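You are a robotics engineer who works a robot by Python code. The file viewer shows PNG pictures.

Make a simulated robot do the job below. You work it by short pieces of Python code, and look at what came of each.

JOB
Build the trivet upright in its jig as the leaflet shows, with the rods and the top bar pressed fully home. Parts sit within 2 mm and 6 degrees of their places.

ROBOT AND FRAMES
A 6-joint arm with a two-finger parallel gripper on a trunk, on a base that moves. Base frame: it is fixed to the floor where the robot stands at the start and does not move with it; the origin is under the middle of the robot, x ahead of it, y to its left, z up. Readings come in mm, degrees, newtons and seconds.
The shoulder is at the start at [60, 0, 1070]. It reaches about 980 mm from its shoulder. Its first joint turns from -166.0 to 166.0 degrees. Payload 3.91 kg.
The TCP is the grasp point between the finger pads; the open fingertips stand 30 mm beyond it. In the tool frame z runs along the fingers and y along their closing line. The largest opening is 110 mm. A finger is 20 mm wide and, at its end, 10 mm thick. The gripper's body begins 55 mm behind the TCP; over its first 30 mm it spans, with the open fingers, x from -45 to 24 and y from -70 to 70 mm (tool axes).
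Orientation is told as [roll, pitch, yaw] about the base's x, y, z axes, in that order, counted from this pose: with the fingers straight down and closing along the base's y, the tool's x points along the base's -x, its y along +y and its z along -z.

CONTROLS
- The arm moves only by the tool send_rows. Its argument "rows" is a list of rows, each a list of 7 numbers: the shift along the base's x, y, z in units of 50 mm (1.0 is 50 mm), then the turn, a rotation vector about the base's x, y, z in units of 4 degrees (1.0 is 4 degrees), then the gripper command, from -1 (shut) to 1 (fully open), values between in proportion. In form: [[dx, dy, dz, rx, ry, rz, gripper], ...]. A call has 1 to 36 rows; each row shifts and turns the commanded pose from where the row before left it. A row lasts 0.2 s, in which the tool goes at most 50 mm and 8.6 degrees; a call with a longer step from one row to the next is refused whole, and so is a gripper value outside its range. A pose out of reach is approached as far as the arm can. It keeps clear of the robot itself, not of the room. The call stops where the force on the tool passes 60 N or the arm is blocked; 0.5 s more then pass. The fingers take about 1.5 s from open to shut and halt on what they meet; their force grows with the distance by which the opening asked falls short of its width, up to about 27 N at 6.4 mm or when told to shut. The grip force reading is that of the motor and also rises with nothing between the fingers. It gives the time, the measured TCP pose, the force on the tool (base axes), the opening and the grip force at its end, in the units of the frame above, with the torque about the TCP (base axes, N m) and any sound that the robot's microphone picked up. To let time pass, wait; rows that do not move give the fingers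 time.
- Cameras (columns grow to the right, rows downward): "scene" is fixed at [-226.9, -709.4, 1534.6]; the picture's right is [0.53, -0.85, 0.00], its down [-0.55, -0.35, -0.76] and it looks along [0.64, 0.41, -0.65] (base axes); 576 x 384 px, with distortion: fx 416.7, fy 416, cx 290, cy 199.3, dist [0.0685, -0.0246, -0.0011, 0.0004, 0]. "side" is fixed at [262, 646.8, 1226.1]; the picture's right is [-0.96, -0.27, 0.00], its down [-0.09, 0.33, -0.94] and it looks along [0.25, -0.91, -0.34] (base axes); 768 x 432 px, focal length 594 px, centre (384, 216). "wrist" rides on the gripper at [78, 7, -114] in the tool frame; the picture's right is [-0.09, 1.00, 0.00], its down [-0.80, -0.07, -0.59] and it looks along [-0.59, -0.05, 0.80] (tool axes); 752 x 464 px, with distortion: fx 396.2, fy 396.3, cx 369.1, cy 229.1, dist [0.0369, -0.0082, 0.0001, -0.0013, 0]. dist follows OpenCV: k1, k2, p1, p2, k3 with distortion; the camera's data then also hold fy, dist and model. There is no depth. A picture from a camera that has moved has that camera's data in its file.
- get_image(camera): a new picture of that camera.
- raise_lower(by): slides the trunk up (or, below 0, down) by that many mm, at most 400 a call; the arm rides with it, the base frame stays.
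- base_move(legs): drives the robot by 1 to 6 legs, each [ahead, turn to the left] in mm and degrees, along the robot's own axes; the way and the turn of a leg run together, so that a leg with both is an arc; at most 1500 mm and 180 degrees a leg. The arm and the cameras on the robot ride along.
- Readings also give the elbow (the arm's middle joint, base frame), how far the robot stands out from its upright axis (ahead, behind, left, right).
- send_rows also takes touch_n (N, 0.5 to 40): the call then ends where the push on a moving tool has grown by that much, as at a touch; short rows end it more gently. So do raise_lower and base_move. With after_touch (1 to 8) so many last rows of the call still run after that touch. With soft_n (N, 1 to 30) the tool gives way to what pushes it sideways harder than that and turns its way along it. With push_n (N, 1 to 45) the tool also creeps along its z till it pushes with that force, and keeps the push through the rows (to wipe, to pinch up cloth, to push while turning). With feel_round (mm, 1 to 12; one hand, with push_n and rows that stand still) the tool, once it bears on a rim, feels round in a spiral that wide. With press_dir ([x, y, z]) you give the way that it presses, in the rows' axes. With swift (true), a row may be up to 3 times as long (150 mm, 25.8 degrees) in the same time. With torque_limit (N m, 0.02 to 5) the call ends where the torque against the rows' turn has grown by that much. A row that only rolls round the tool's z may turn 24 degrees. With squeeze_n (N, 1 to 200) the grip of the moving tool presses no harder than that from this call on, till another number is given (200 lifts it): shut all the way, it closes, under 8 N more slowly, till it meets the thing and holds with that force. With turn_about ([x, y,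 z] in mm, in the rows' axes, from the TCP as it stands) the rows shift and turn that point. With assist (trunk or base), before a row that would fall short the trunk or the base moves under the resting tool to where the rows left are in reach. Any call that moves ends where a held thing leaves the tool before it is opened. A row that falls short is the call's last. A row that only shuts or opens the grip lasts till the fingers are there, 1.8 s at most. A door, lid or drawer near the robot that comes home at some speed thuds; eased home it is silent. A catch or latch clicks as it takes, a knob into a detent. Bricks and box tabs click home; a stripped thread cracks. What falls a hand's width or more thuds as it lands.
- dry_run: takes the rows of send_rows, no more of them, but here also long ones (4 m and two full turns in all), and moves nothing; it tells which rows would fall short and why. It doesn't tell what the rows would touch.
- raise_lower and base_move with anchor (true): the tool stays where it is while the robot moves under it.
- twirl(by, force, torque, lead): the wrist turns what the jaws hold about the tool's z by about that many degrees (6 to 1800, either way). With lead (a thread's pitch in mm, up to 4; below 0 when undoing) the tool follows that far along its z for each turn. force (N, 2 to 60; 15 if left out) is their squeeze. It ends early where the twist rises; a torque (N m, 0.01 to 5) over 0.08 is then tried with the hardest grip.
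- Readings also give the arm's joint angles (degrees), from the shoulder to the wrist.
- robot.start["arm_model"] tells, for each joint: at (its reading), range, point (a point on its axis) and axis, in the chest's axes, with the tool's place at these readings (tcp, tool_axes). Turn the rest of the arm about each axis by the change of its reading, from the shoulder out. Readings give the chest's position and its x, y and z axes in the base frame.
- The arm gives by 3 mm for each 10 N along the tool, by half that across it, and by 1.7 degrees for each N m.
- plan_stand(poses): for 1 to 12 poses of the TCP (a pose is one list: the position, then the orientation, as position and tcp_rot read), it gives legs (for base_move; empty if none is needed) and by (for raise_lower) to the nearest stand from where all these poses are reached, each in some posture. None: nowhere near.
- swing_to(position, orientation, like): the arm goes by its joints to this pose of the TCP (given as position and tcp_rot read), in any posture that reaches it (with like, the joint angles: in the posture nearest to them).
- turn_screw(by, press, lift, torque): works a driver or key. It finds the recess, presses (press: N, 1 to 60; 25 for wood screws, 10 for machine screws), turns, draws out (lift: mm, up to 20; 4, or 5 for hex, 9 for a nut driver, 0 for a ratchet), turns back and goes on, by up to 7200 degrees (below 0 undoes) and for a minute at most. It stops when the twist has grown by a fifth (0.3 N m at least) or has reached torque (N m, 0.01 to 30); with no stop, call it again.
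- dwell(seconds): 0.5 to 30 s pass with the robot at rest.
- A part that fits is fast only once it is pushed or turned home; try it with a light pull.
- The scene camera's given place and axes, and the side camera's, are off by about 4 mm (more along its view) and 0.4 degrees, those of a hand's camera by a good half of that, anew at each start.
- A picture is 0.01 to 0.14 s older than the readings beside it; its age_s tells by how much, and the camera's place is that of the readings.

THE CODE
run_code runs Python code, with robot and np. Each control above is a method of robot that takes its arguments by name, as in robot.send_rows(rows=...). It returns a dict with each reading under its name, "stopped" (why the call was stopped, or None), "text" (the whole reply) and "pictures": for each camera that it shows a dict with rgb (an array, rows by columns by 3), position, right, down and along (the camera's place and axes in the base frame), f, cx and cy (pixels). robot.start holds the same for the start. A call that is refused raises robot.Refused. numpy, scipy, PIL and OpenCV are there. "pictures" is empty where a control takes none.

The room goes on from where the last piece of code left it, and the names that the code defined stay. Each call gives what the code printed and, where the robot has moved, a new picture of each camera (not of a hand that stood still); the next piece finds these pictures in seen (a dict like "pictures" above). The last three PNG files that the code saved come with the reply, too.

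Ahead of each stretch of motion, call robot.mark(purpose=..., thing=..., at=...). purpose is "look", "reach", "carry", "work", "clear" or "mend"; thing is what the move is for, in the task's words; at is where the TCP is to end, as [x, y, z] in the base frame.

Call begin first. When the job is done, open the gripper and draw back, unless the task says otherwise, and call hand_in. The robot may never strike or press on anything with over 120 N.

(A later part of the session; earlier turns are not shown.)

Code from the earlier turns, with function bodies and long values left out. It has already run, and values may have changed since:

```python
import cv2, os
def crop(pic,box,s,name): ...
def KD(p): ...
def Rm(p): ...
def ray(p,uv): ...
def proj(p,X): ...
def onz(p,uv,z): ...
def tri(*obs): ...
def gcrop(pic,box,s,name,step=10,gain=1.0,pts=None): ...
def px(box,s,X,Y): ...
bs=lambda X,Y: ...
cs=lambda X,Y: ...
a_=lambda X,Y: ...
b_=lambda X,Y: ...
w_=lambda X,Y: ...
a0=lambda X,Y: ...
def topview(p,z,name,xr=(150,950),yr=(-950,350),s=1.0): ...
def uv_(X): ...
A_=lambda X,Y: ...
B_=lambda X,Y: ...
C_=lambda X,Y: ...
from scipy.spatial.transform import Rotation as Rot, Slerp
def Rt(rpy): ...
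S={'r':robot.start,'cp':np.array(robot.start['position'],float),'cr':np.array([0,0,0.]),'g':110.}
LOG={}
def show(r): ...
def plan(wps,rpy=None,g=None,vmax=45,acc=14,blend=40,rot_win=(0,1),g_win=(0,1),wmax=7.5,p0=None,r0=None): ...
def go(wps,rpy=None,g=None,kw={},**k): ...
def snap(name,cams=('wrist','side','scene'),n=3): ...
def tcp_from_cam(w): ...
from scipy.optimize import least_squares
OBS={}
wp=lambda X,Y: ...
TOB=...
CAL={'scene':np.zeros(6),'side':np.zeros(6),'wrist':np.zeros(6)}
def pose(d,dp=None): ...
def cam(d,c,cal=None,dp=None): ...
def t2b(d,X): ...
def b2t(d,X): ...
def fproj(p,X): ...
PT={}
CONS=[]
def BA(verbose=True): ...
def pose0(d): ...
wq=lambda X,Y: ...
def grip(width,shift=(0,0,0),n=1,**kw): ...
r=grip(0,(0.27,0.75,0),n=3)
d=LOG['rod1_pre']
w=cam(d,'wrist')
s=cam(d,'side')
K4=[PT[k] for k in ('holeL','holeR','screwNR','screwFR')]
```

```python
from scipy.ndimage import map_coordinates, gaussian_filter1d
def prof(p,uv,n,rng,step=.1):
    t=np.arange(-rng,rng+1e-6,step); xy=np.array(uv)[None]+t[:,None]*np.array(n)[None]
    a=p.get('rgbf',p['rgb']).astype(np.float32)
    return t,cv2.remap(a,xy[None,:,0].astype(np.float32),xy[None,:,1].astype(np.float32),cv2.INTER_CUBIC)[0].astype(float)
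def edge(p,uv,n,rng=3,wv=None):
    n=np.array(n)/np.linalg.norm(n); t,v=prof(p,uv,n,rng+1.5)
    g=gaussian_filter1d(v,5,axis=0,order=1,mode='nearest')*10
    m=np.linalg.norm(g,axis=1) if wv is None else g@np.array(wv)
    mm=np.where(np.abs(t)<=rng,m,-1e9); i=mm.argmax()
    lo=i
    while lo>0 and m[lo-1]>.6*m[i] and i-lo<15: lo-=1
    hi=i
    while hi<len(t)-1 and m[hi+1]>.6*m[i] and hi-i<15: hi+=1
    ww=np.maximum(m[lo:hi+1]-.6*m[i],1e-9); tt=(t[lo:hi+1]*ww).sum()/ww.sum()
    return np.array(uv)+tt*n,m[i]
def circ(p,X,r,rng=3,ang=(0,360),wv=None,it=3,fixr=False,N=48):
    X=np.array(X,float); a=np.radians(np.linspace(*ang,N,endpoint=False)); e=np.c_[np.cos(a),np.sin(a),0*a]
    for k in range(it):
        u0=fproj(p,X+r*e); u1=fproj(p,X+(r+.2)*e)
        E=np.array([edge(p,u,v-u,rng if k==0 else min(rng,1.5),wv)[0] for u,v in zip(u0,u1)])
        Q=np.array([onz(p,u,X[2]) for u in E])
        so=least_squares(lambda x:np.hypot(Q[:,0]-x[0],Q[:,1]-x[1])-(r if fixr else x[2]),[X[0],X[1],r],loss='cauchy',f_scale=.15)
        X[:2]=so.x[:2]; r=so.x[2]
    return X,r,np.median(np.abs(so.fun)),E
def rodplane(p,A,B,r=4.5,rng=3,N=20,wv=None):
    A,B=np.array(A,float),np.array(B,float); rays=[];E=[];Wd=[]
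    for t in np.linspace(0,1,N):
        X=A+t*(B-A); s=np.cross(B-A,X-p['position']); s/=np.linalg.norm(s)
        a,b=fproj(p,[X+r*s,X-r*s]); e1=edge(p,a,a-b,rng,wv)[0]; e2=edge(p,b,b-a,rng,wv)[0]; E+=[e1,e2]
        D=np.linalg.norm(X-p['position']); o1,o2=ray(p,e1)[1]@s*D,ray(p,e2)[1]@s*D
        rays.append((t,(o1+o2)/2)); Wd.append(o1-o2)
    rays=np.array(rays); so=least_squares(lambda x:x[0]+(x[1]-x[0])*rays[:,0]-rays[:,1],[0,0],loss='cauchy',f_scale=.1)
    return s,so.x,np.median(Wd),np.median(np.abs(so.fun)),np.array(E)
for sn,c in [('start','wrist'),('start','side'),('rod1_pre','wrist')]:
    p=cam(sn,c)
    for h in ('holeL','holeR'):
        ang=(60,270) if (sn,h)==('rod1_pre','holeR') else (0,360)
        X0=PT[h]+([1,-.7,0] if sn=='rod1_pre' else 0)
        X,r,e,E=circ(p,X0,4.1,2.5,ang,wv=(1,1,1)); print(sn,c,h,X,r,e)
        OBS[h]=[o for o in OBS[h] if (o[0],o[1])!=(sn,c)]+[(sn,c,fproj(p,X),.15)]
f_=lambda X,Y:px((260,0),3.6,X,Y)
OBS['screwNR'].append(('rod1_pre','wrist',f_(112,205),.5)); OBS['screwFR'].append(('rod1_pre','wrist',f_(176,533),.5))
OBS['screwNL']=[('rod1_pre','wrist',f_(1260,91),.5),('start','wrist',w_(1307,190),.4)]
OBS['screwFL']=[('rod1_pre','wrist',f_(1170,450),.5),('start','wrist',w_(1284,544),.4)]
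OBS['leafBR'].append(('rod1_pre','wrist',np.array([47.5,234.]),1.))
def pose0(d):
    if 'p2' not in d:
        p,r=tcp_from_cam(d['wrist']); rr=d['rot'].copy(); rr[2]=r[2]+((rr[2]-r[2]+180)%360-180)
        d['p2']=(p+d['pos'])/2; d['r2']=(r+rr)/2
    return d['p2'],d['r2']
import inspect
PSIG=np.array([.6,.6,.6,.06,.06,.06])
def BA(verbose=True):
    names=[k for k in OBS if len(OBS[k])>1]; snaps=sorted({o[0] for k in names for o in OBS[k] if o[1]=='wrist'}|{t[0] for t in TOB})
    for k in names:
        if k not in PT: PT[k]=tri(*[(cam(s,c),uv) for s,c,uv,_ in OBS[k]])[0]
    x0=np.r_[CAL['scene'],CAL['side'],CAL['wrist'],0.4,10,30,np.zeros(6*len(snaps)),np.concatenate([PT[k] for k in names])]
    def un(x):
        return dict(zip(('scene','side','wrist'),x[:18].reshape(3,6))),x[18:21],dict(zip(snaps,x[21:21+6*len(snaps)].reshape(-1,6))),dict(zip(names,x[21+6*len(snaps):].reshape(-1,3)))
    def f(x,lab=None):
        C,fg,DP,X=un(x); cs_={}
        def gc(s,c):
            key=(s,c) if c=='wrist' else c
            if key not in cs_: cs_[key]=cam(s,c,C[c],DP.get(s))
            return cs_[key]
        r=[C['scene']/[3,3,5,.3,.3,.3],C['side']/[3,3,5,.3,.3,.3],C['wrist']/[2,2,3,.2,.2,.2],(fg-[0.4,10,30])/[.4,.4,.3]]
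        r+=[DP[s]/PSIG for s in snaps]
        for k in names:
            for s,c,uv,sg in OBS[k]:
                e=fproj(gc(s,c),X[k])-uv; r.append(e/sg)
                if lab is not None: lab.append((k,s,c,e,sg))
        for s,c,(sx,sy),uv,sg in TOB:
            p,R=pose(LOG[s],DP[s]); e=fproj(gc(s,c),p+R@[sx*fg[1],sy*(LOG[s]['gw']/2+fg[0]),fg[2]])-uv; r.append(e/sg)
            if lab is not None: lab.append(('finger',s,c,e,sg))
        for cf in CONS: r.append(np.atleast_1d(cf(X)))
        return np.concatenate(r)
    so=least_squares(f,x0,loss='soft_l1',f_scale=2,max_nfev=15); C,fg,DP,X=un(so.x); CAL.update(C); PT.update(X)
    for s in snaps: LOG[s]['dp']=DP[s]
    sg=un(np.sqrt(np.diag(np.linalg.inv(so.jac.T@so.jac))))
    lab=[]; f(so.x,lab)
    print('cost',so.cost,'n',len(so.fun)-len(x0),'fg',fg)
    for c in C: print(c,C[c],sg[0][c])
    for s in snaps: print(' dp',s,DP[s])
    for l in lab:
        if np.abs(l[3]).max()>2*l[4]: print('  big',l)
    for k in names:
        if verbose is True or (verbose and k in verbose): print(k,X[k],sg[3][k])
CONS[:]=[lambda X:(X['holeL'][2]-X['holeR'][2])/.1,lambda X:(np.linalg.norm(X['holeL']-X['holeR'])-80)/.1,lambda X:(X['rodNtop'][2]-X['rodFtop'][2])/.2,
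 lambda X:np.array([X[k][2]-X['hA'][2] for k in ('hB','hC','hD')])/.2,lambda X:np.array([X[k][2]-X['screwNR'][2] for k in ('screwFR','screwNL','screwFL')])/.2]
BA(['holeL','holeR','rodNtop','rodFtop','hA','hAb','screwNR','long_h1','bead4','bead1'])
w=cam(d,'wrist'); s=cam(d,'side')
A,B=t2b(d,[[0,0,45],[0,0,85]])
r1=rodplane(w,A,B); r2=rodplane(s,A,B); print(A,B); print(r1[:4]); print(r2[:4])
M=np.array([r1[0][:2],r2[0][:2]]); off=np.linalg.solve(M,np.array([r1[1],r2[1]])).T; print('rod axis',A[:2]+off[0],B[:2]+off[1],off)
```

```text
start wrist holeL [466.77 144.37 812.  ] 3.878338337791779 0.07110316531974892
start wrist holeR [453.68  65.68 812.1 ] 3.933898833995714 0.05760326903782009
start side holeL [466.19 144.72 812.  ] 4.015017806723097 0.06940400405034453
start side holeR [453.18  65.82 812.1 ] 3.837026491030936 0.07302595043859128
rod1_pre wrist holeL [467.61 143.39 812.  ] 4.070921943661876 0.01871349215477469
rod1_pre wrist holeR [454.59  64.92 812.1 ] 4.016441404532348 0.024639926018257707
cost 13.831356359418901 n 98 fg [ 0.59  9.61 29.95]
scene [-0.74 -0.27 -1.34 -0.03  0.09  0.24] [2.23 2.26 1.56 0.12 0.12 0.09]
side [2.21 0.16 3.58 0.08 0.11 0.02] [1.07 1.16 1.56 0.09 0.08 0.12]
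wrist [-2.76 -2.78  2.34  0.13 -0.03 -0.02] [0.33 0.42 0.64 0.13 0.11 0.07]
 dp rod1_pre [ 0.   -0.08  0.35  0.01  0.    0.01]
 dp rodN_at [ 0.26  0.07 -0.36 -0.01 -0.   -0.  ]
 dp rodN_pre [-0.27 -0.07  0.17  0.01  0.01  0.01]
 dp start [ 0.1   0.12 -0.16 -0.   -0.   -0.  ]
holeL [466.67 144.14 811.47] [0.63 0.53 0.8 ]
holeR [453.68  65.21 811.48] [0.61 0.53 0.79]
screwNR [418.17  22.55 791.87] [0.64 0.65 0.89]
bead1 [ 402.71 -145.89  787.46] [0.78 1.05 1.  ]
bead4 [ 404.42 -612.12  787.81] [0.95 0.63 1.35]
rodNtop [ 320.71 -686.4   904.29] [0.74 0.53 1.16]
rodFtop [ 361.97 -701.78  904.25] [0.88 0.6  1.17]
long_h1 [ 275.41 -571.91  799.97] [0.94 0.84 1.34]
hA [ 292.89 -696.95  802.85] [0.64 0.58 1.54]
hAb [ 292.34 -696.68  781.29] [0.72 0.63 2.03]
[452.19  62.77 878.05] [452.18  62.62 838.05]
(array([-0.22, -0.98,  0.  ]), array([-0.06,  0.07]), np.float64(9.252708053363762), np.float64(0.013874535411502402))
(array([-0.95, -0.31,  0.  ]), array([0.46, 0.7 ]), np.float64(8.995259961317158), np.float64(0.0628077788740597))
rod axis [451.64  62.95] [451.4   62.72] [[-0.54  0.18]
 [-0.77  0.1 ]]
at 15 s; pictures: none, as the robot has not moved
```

```python
def step(dp,dr=(0,0,0),g=None,n=None,**kw):
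    dp=np.array(dp,float); dr=np.array(dr,float); g=S['g'] if g is None else g
    n=n or max(1,int(np.ceil(np.linalg.norm(dp)/8)))
    r=robot.send_rows(rows=[[*(dp/50/n),*(dr/4/n),float(np.clip(g/55-1,-1,1))]]*n,**kw)
    S.update(r=r,g=g,cp=S['cp']+dp,cr=(Rot.from_rotvec(np.radians(dr))*Rot.from_euler('xyz',S['cr'],degrees=True)).as_euler('xyz',degrees=True))
    if r['stopped'] or 'push_n' in kw: S['cp']=np.array(r['position'],float)
    show(r); return r
def rodaxis(d,A,B,rng=3):
    w=cam(d,'wrist'); s=cam(d,'side')
    r1=rodplane(w,A,B,rng=rng); r2=rodplane(s,A,B,rng=rng)
    off=np.linalg.solve(np.array([r1[0][:2],r2[0][:2]]),np.array([r1[1],r2[1]])).T
    print('widths',r1[2],r2[2],'res',r1[3],r2[3])
    return A+np.r_[off[0],0],B+np.r_[off[1],0]
robot.mark(purpose='carry',thing='first rod',at=[453.7,65.2,908])
step([1.9,2.15,-15],[.25,-.25,0],n=3)
d=snap('rod1_low',('wrist','side')); print(pose0(d))
w=cam(d,'wrist'); s=cam(d,'side')
hl=circ(w,PT['holeL'],4.05,3,wv=(1,1,1))[0]; print('holeL seen',hl-PT['holeL'])
d['dp']=np.r_[PT['holeL']-hl,0,0,0]
A,B=rodaxis(d,*t2b(d,[[0,0,45],[0,0,78]])); print(A,B,PT['holeR'])
gcrop(cam(d,'wrist'),(335,80,425,180),10,'b.png',gain=1.8,pts=fproj(cam(d,'wrist'),PT['holeR']))
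gcrop(s,(325,305,395,395),11,'c.png',gain=2,pts=fproj(s,[PT['holeR'],A,B]))
```

```text
t 16.0 pos [456.8, 66.9, 909.1] rot [0.1, -0.3, -9.4] F [0.2, 0.0, 0.4] T [-0.01, -0.02, 0.02] grip 8.6 26.3 stop None q [-9.5, 23.4, 0.0, 128.7, 0.0, 27.6, 19.0] chest [-0.0, 0.5, 1070.4]
(array([456.26,  66.33, 908.85]), array([ 0.06, -0.34, -9.4 ]))
holeL seen [ 0.43 -0.02  0.  ]
widths 9.27637832377463 8.760095177302164 res 0.01930031211097128 0.05518885786603675
[455.73  66.49 863.85] [455.78  66.43 830.85] [453.68  65.21 811.48]
at 16 s; pictures: scene, wrist, side, b.png, c.png
```

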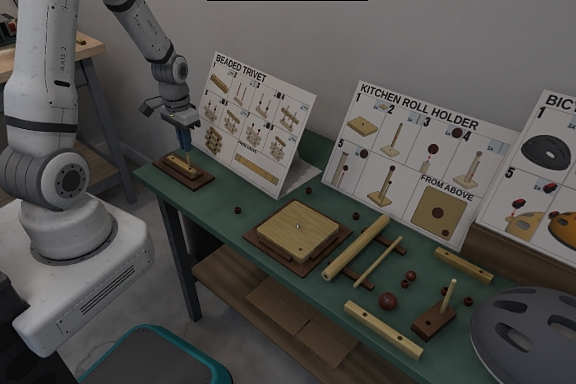

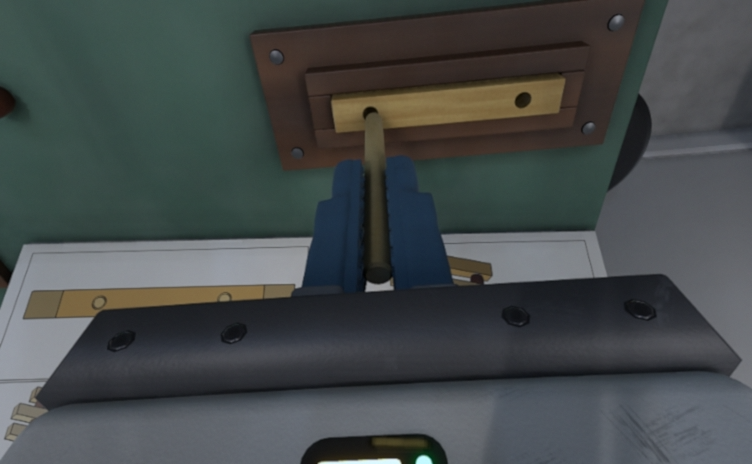

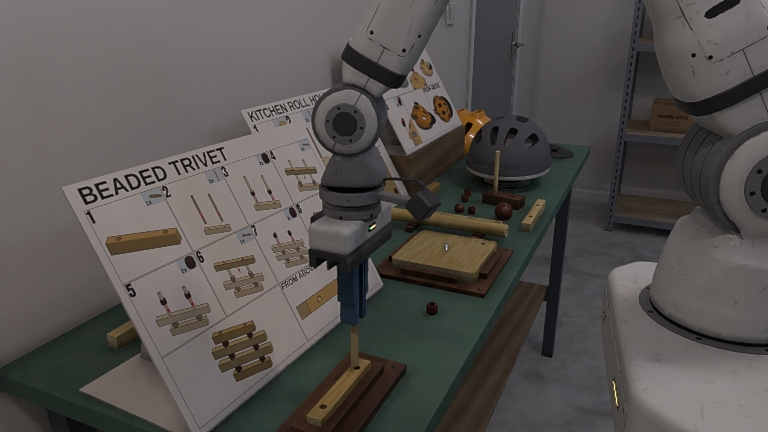

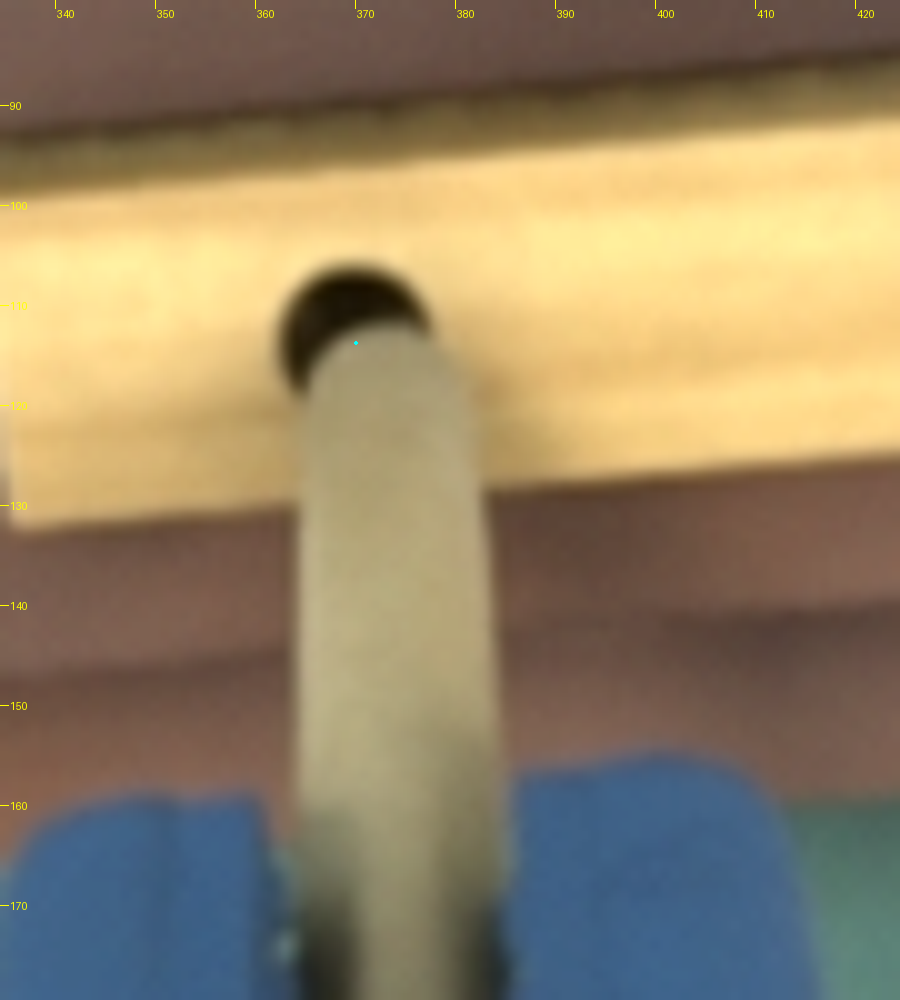

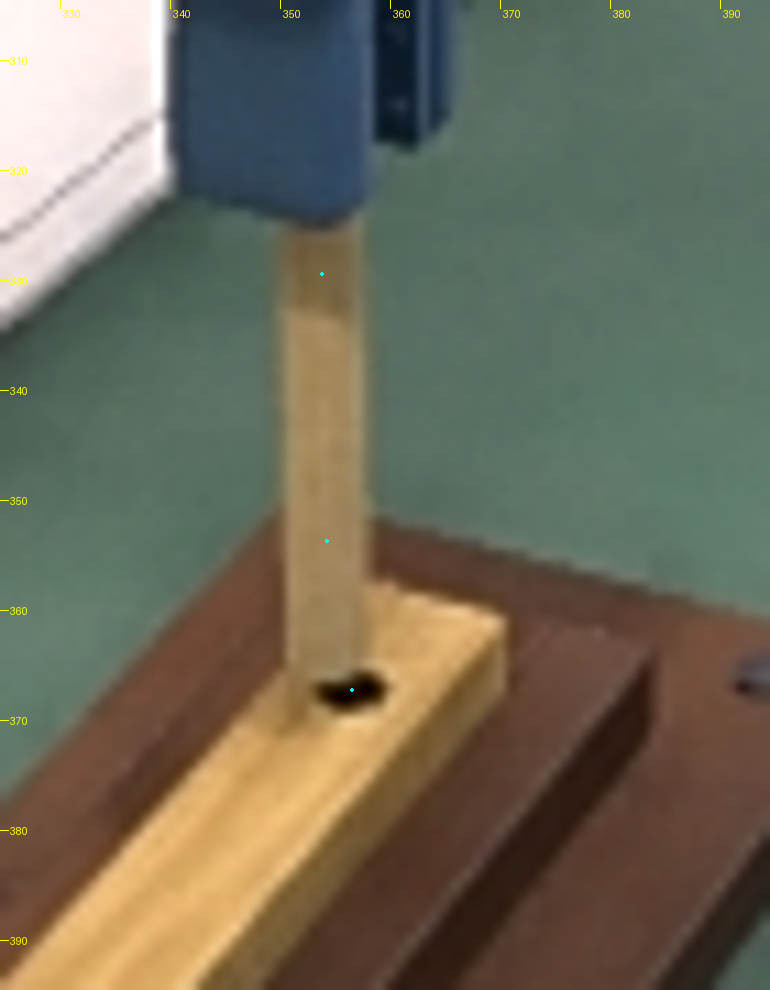

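```python
step([-2.0,-1.2,-2.3])
d=snap('rod1_low2',('wrist','side')); print(pose0(d),S['cp'])
w=cam(d,'wrist'); s=cam(d,'side')
hl=circ(w,PT['holeL'],4.05,3,wv=(1,1,1))[0]; print('holeL seen',hl-PT['holeL'])
d['dp']=np.r_[PT['holeL']-hl,0,0,0]
A,B=rodaxis(d,*t2b(d,[[0,0,45],[0,0,76]])); print(A,B,PT['holeR'])
gcrop(cam(d,'wrist'),(335,80,425,150),8,'b.png',gain=1.8,pts=fproj(cam(d,'wrist'),PT['holeR']))
```

```text
t 16.6 pos [455.4, 66.9, 905.7] rot [0.1, -0.3, -9.4] F [-0.5, -0.1, 0.2] T [0.02, -0.01, -0.02] grip 8.6 26.8 stop None q [-9.5, 23.5, 0.0, 128.9, 0.0, 27.2, 18.9] chest [0.4, 0.6, 1070.4]
(array([455.51,  66.45, 905.84]), array([ 0.09, -0.33, -9.4 ])) [453.4   66.65 907.7 ]
holeL seen [-0.1   0.37  0.  ]
widths 9.262304672241632 9.231218003087413 res 0.017806721632893426 0.043568420903236094
[454.8   66.41 860.84] [455.34  66.26 829.84] [453.68  65.21 811.48]
at 17 s; pictures: scene, wrist, side, b.png
```

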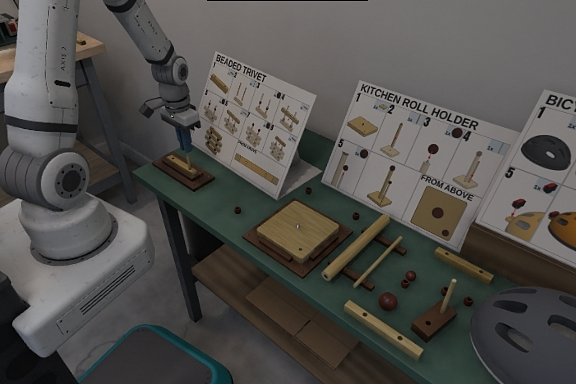

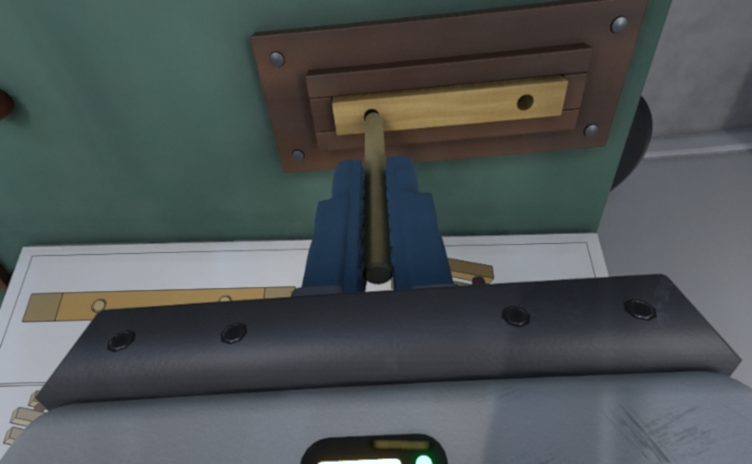

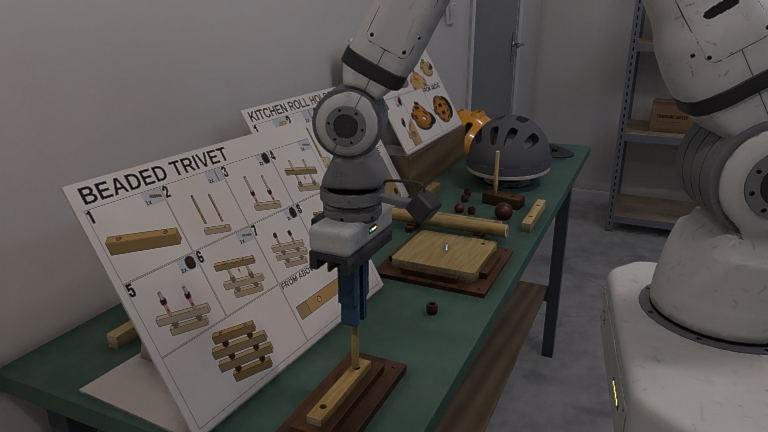

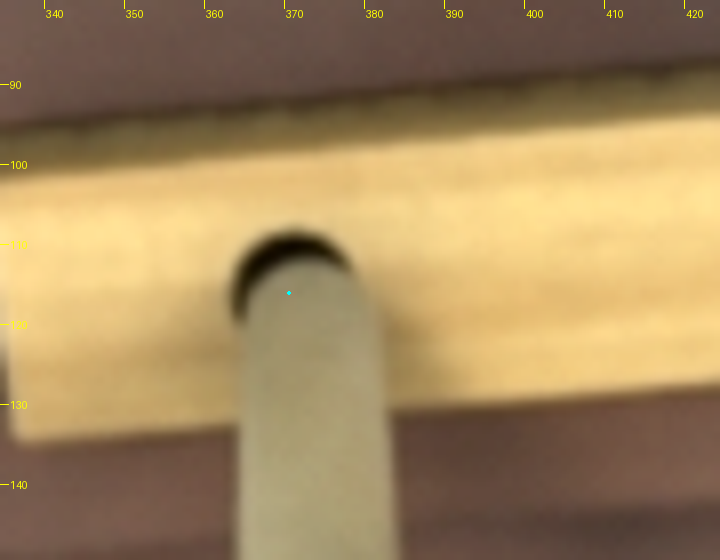

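```python
robot.mark(purpose='work',thing='first rod',at=[453.7,65.2,890])
r=robot.send_rows(rows=[[-1.4/50,-1.0/50,-0.3/50,0,0,0,-1],[0,0,-1.2/50,0,0,0,-1],[0,0,-1.2/50,0,0,0,-1]],touch_n=5); S['r']=r; show(r)
d=snap('rod1_low3',('wrist','side')); print(pose0(d))
w=cam(d,'wrist'); s=cam(d,'side')
hl=circ(w,PT['holeL'],4.05,3,wv=(1,1,1))[0]; print('holeL seen',hl-PT['holeL'])
d['dp']=np.r_[PT['holeL']-hl,0,0,0]
A,B=rodaxis(d,*t2b(d,[[0,0,45],[0,0,73]])); print(A,B,PT['holeR'])
gcrop(cam(d,'wrist'),(335,80,425,150),8,'b.png',gain=1.8,pts=fproj(cam(d,'wrist'),PT['holeR']))
```

```text
t 17.4 pos [453.8, 66.6, 903.2] rot [0.1, -0.3, -9.3] F [0.8, -0.5, 0.7] T [-0.05, -0.04, -0.01] grip 8.6 27.0 stop None q [-9.5, 23.7, 0.0, 129.3, -0.1, 26.6, 19.0] chest [0.3, 0.6, 1070.4]
(array([454.22,  66.39, 903.87]), array([ 0.06, -0.38, -9.31]))
holeL seen [0.71 0.98 0.  ]
widths 9.254029048931088 9.03036629692113 res 0.02247721216496886 0.07382452908617387
[452.43  65.81 858.87] [453.12  65.58 830.87] [453.68  65.21 811.48]
at 18 s; pictures: scene, wrist, side, b.png
```

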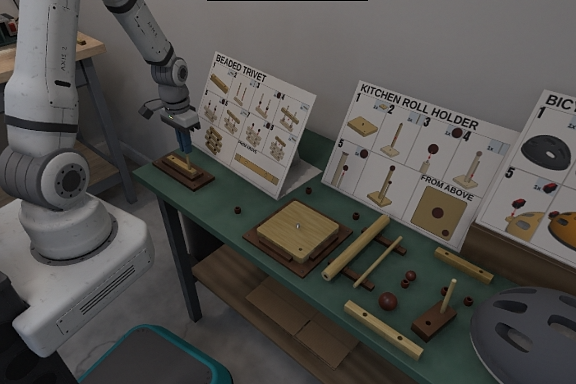

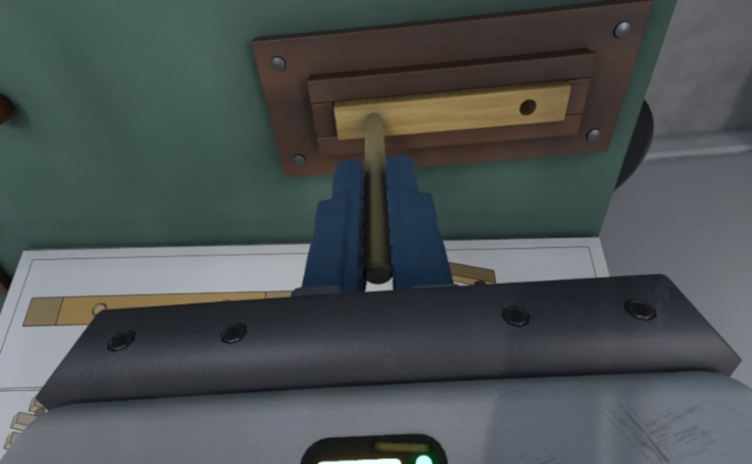

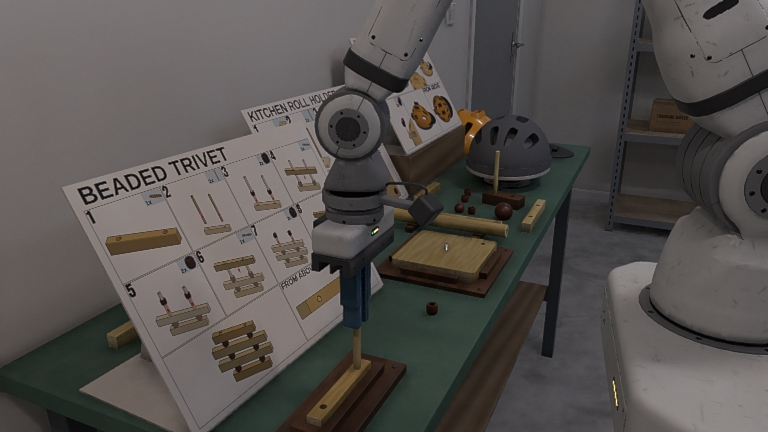

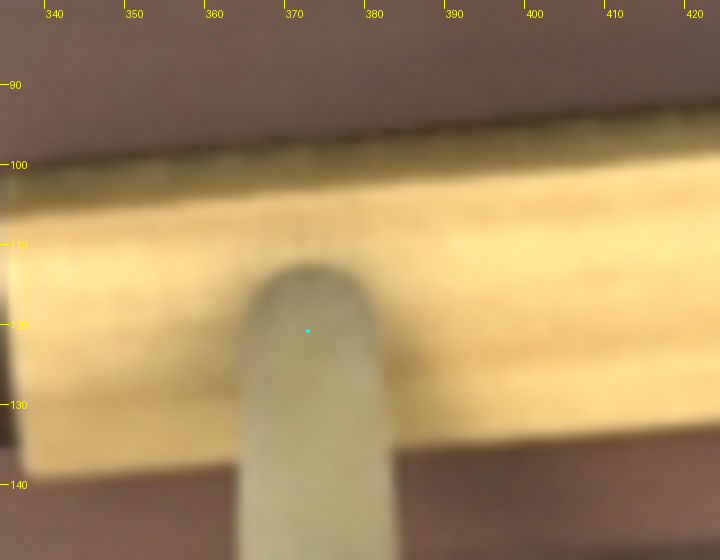

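```python
r=robot.send_rows(rows=[[0,0,0,0,0,0,-1]]*10,push_n=30); S['r']=r; print(r['text'])
d=snap('rod1_push',('wrist','side')); print(pose0(d))
a=np.concatenate([LOG['rod1_low3']['wrist']['rgb'][90:300,320:430],d['wrist']['rgb'][90:300,320:430]],1)
gcrop(a,(0,0,220,210),5,'b.png',gain=2)
```

```text
t: 19.8
position: [453.9, 64.9, 890.8]
tcp_rot: [0.2, -0.7, -9.5]
contact_force: [0.7, 0.6, 26.5]
mean force: [-0.56, -0.14, 18.98]
torque: [0.07, 0.05, -0.02]
grip_width: 8.7
grip_force: 26.2
joint angles: [-9.4, 25.6, 0.0, 129.4, 0.1, 24.4, 18.8]
elbow: [264.4, 33.5, 1417.8]
joints allow a turn about the tool's z of: [150.0, -190.0]
trunk travel left (down, up): [-495.0, 115.0]
robot x, y, heading: [-1.4, -0.3, -0.1]
stands out: [502.0, 260.0, 263.0, 263.0]
chest position: [-1.7, -0.9, 1069.4]
chest axes: [[1.0, 0.0001, 0.0013], [-0.0001, 1.0, 0.0001], [-0.0013, -0.0001, 1.0]]
(array([454.07,  64.92, 891.16]), array([ 0.19, -0.73, -9.47]))
at 20 s; pictures: scene, wrist, side, b.png
```

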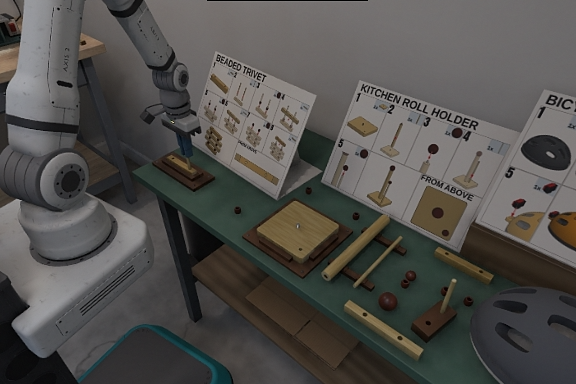

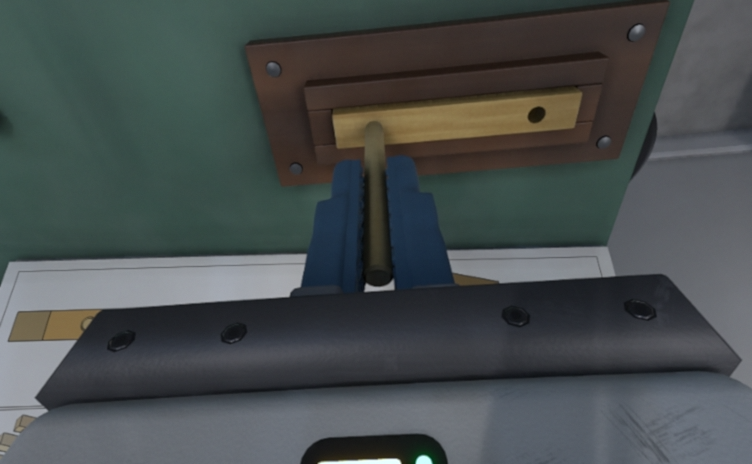

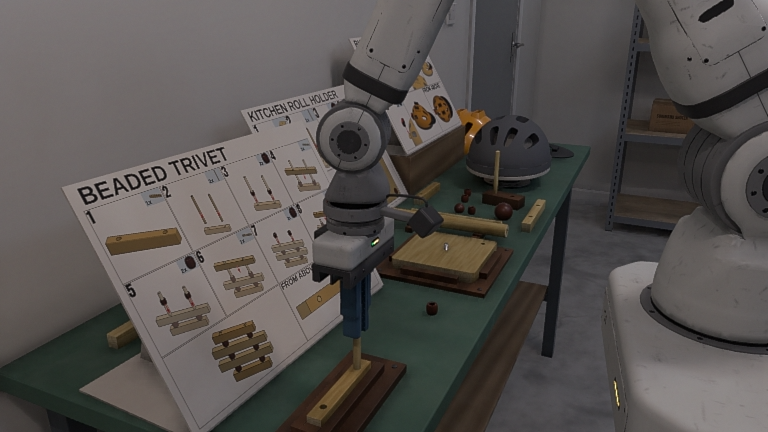

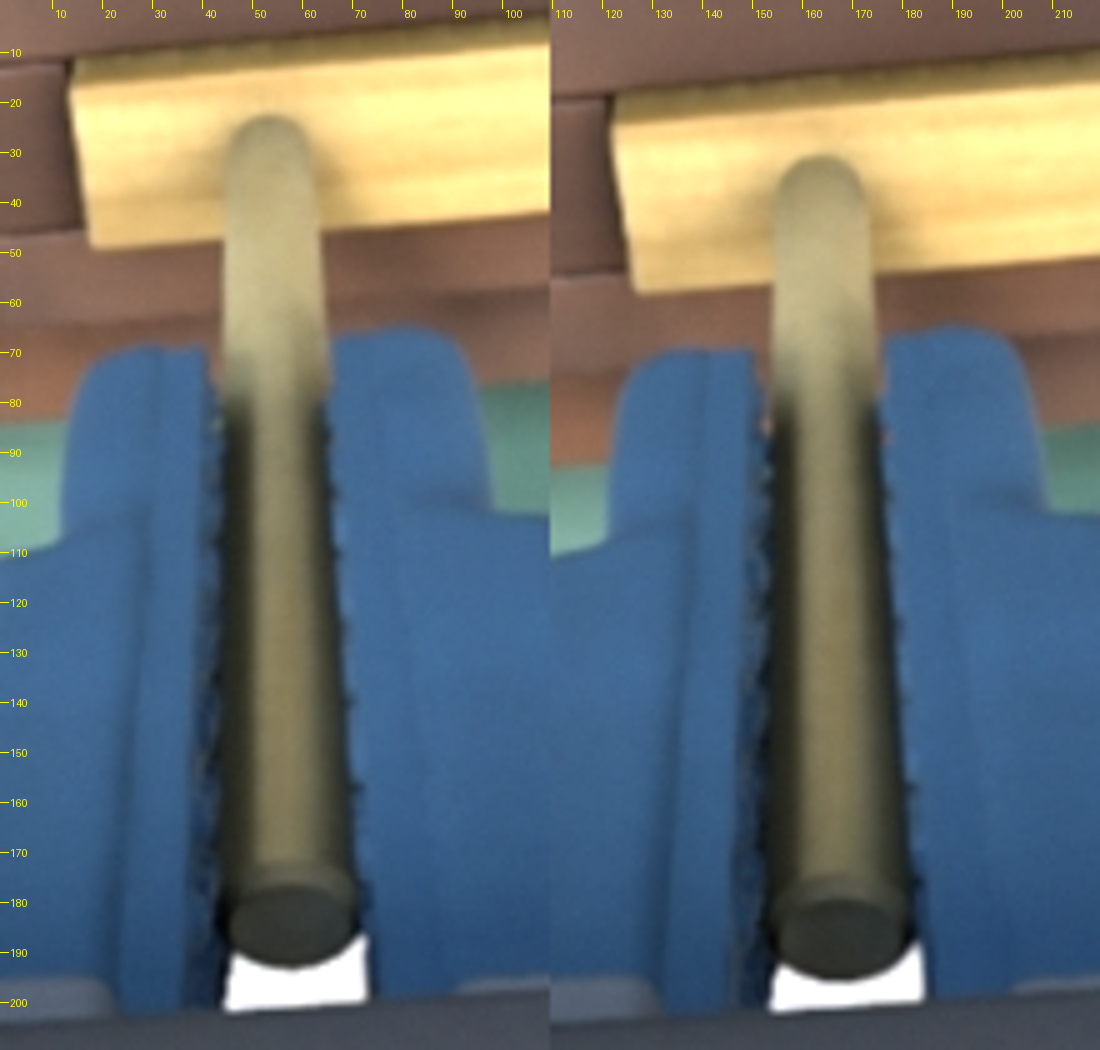

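```python
r=robot.send_rows(rows=[[0,0,0,0,0,0,-1]]*8,push_n=38); S['r']=r; print(r['text'])
d=snap('rod1_push2',('wrist','side')); print(pose0(d))
a=np.concatenate([LOG['rod1_push']['wrist']['rgb'][90:300,320:430],d['wrist']['rgb'][90:300,320:430]],1)
gcrop(a,(0,0,220,210),5,'b.png',gain=2)
for k in ('rod1_low3','rod1_push','rod1_push2'):
    w=cam(k,'wrist'); X=circ(w,PT['holeL'],4.05,3,wv=(1,1,1))[0]; print(k,X,fproj(w,X))
```

```text
t: 21.9
position: [453.5, 63.8, 873.3]
tcp_rot: [0.1, -0.7, -9.5]
contact_force: [-0.8, -2.5, 24.8]
mean force: [0.16, -0.66, 25.64]
torque: [-0.13, 0.02, 0.05]
grip_width: 8.2
grip_force: 26.4
joint angles: [-9.5, 27.9, 0.0, 129.5, -0.5, 22.0, 19.5]
elbow: [279.2, 33.8, 1405.9]
joints allow a turn about the tool's z of: [150.0, -190.0]
trunk travel left (down, up): [-495.0, 115.0]
robot x, y, heading: [-1.4, -0.3, -0.1]
stands out: [502.0, 260.0, 263.0, 263.0]
chest position: [-1.7, -1.1, 1069.3]
chest axes: [[1.0, 0.0001, 0.0014], [-0.0001, 1.0, 0.0003], [-0.0014, -0.0003, 1.0]]
(array([453.69,  64.46, 874.07]), array([ 0.11, -0.78, -9.48]))
rod1_low3 [466.67 144.14 811.47] [527.47 107.03]
rod1_push [467.24 143.94 811.47] [536.12 114.51]
rod1_push2 [466.66 143.03 811.47] [548.21 128.25]
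at 22 s; pictures: scene, wrist, side, b.png
```

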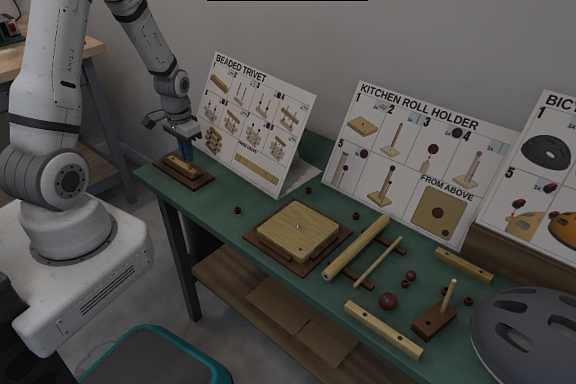

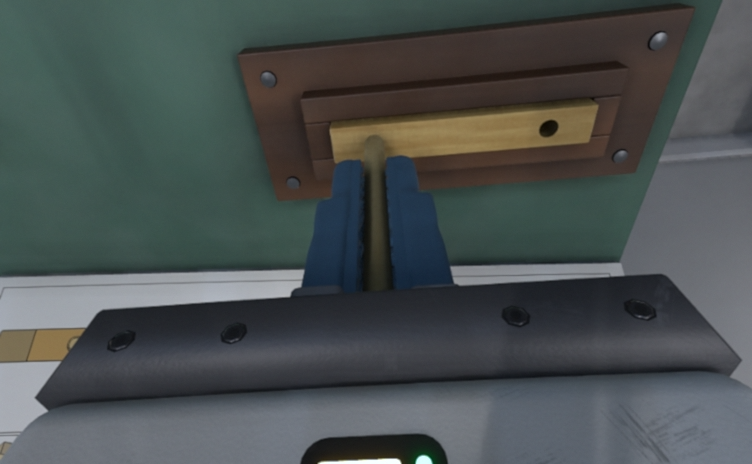

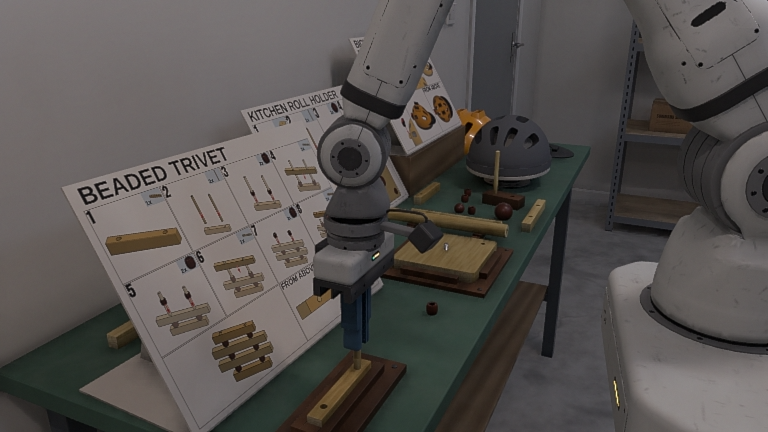

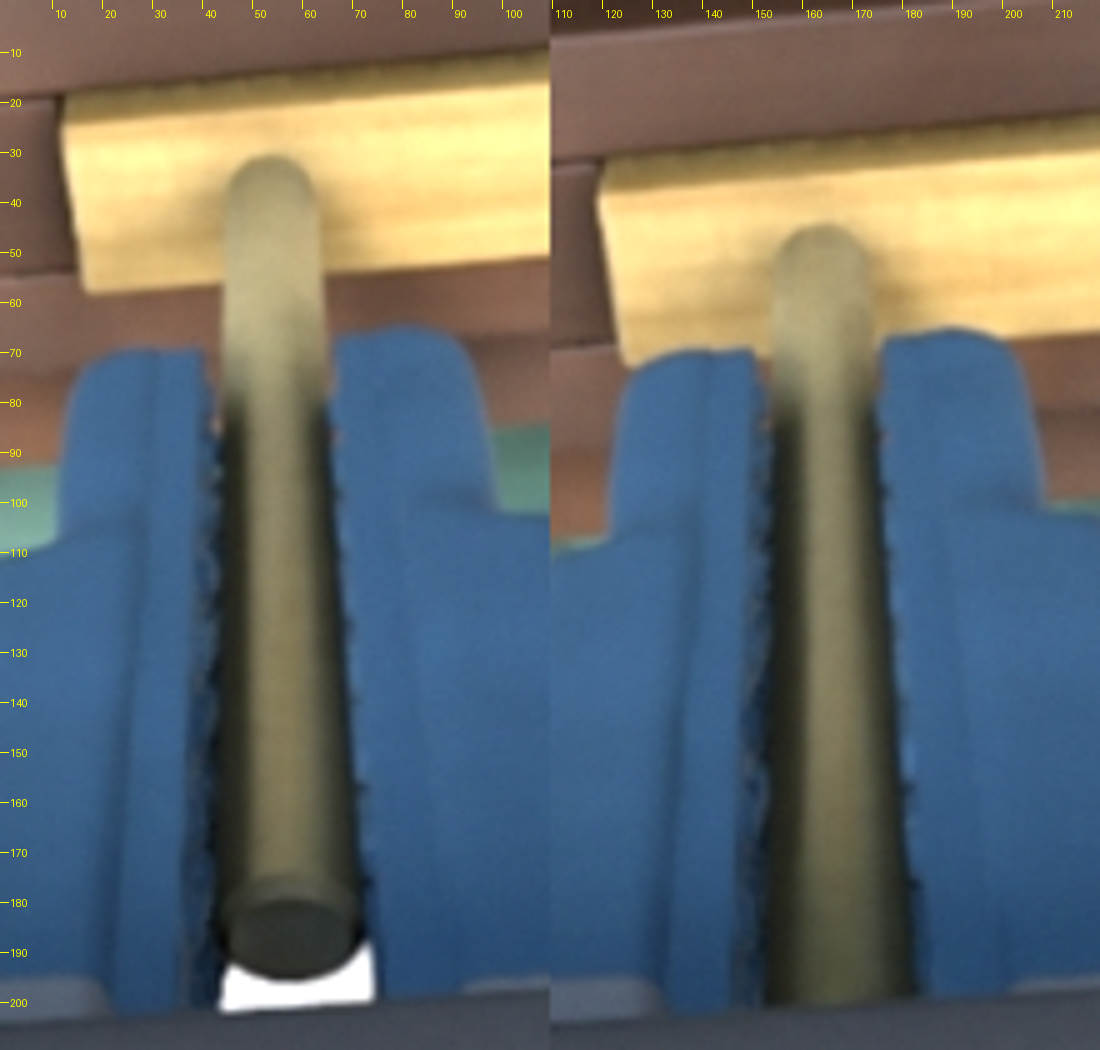

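```python
robot.mark(purpose='work',thing='first rod',at=[453.7,65.2,862])
r=robot.send_rows(rows=[[0,0,0,0,0,0,-1]]*8,push_n=42); S['r']=r; print(r['text'])
d=snap('rod1_push3',('wrist','side')); print(pose0(d))
gcrop(d['side'],(300,250,410,400),7,'c.png',gain=2)
```

```text
t: 23.7
position: [453.1, 65.5, 865.0]
tcp_rot: [0.4, -0.7, -9.4]
contact_force: [-0.7, 0.0, 43.9]
mean force: [-0.4, -1.93, 32.09]
torque: [0.02, 0.13, 0.04]
grip_width: 8.1
grip_force: 27.3
joint angles: [-9.3, 29.5, 0.0, 129.4, 0.2, 20.4, 18.6]
elbow: [284.8, 37.8, 1398.4]
joints allow a turn about the tool's z of: [150.0, -190.0]
trunk travel left (down, up): [-495.0, 115.0]
robot x, y, heading: [-1.4, -0.3, -0.1]
stands out: [502.0, 260.0, 263.0, 263.0]
chest position: [-1.8, -0.1, 1069.9]
chest axes: [[1.0, 0.0001, 0.0024], [-0.0001, 1.0, 0.0002], [-0.0024, -0.0002, 1.0]]
(array([453.74,  65.34, 863.86]), array([ 0.3 , -0.74, -9.38]))
at 24 s; pictures: scene, wrist, side, c.png
```

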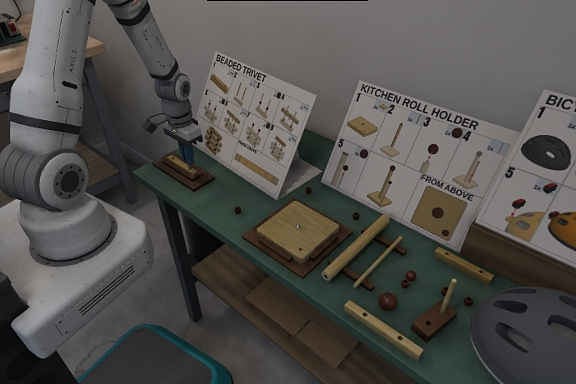

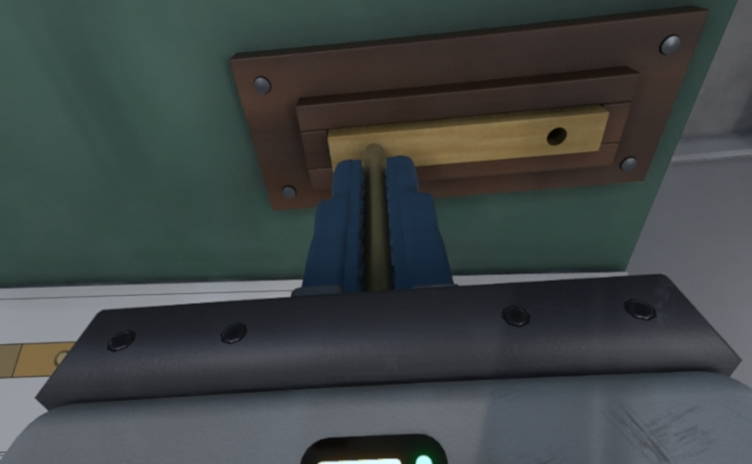

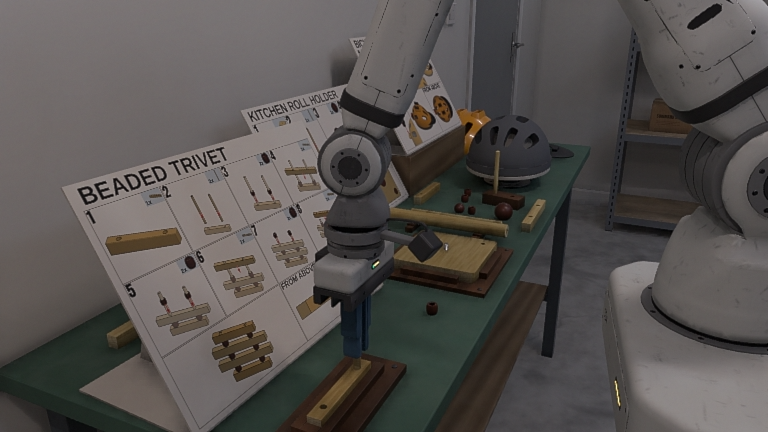

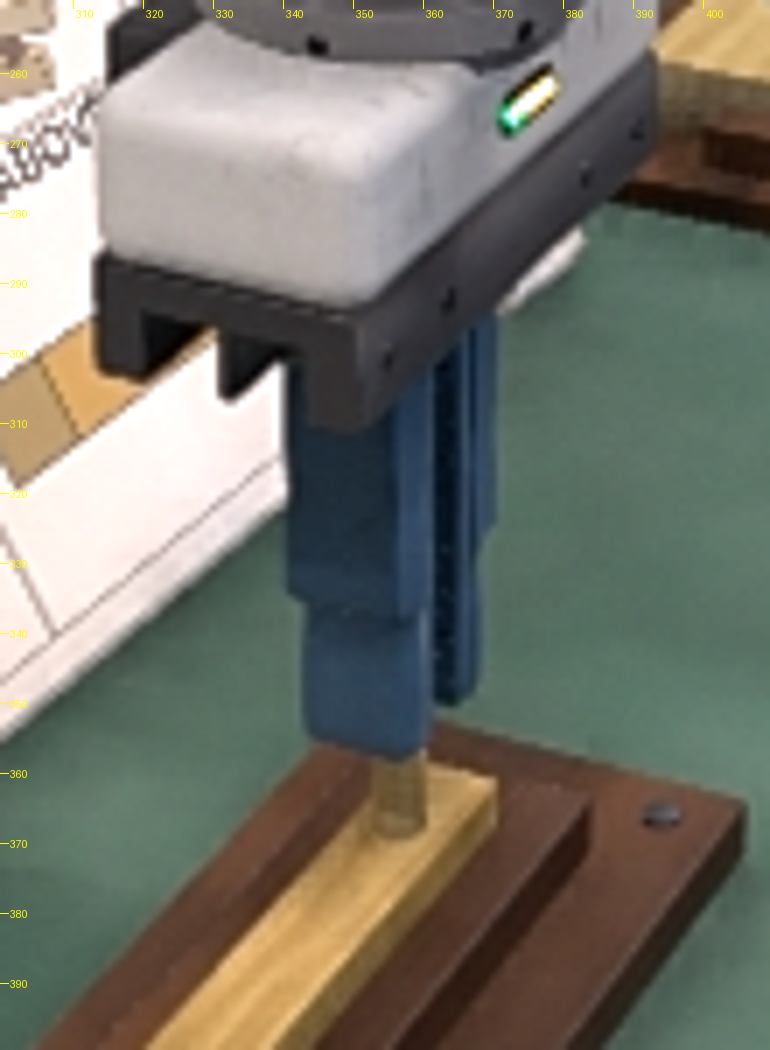

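```python
S['cp']=np.array(S['r']['position'],float)
robot.mark(purpose='work',thing='first rod',at=[453.7,65.2,866])
r=robot.send_rows(rows=[[0,0,2.5/50,0,0,0,-1]]); S['r']=r; show(r)
if r['contact_force'][2]>5:
    dz=(r['contact_force'][2]+4)*0.27
    r=robot.send_rows(rows=[[0,0,dz/3/50,0,0,0,-1]]*3); S['r']=r; show(r)
```

```text
t 24.3 pos [453.2, 65.5, 865.0] rot [0.3, -0.8, -9.5] F [-1.0, -0.1, 34.8] T [0.04, 0.03, 0.0] grip 8.3 26.9 stop None q [-9.4, 29.4, 0.0, 129.4, 0.1, 20.4, 18.7] chest [-1.6, -0.0, 1069.7]
t 25.2 pos [453.6, 65.5, 865.3] rot [0.2, -0.5, -9.6] F [-0.3, -0.8, 6.5] T [-0.04, 0.02, 0.01] grip 8.3 27.4 stop None q [-9.4, 29.2, 0.0, 129.5, 0.0, 20.9, 18.8] chest [-0.4, -0.6, 1070.2]
at 25 s; pictures: scene, wrist, side
```

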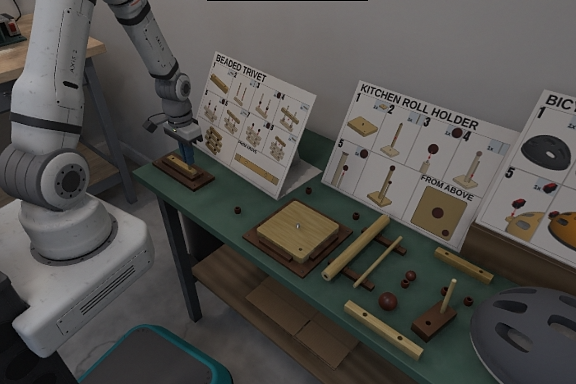

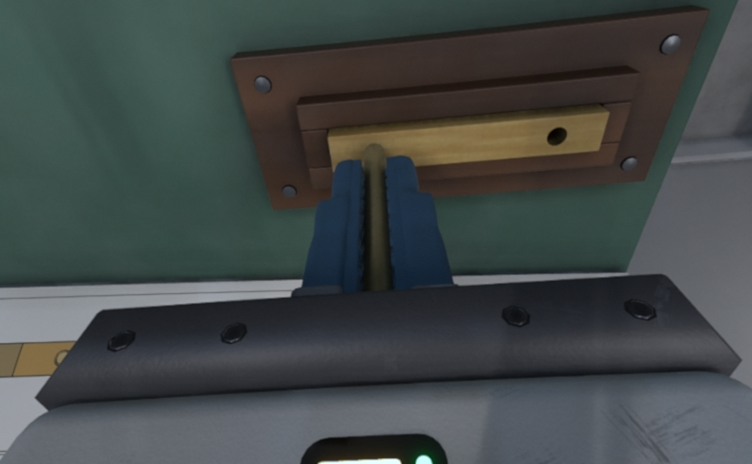

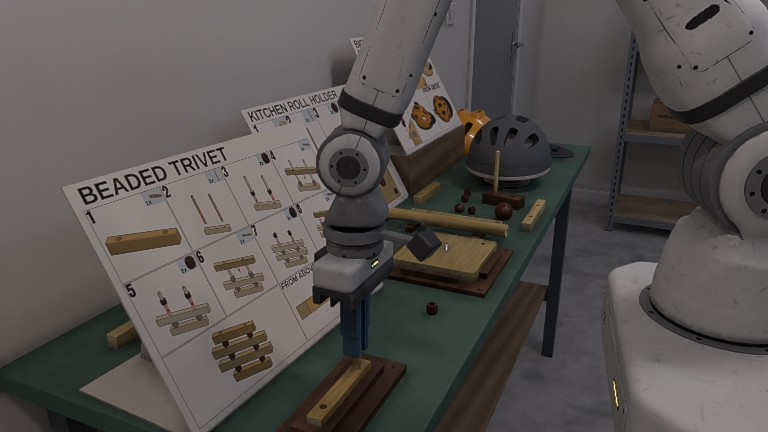

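```python
r=robot.send_rows(rows=[[0,0,2/50,0,0,0,-1]]*2+[[0,0,0,0,0,0,-1]]*2); S['r']=r; show(r); print(r.get('mean force'))
d=snap('rod1_pull',('wrist','side')); print(pose0(d))
for k in ('rod1_push3','rod1_pull'):
    w=cam(k,'wrist'); X=circ(w,PT['holeL'],4.05,3,wv=(1,1,1))[0]; print(k,X,fproj(w,X), circ(cam(k,'side'),PT['holeL'],4.05,2,wv=(1,1,1))[0])
```

```text
t 26.0 pos [453.1, 65.1, 865.5] rot [0.1, -0.5, -9.6] F [0.5, -0.6, -1.0] T [-0.02, -0.01, 0.01] grip 8.3 27.0 stop None q [-9.3, 29.1, 0.0, 129.6, 0.0, 20.9, 18.8] chest [0.0, -0.5, 1070.4]
[0.84, 0.31, -0.34]
(array([453.77,  65.13, 865.01]), array([ 0.14, -0.49, -9.54]))
rod1_push3 [465.98 144.03 811.47] [556.35 136.22] [466.33 144.53 811.47]
rod1_pull [466.48 144.07 811.47] [556.47 136.13] [466.2  143.64 811.47]
at 26 s; pictures: scene, wrist, side
```

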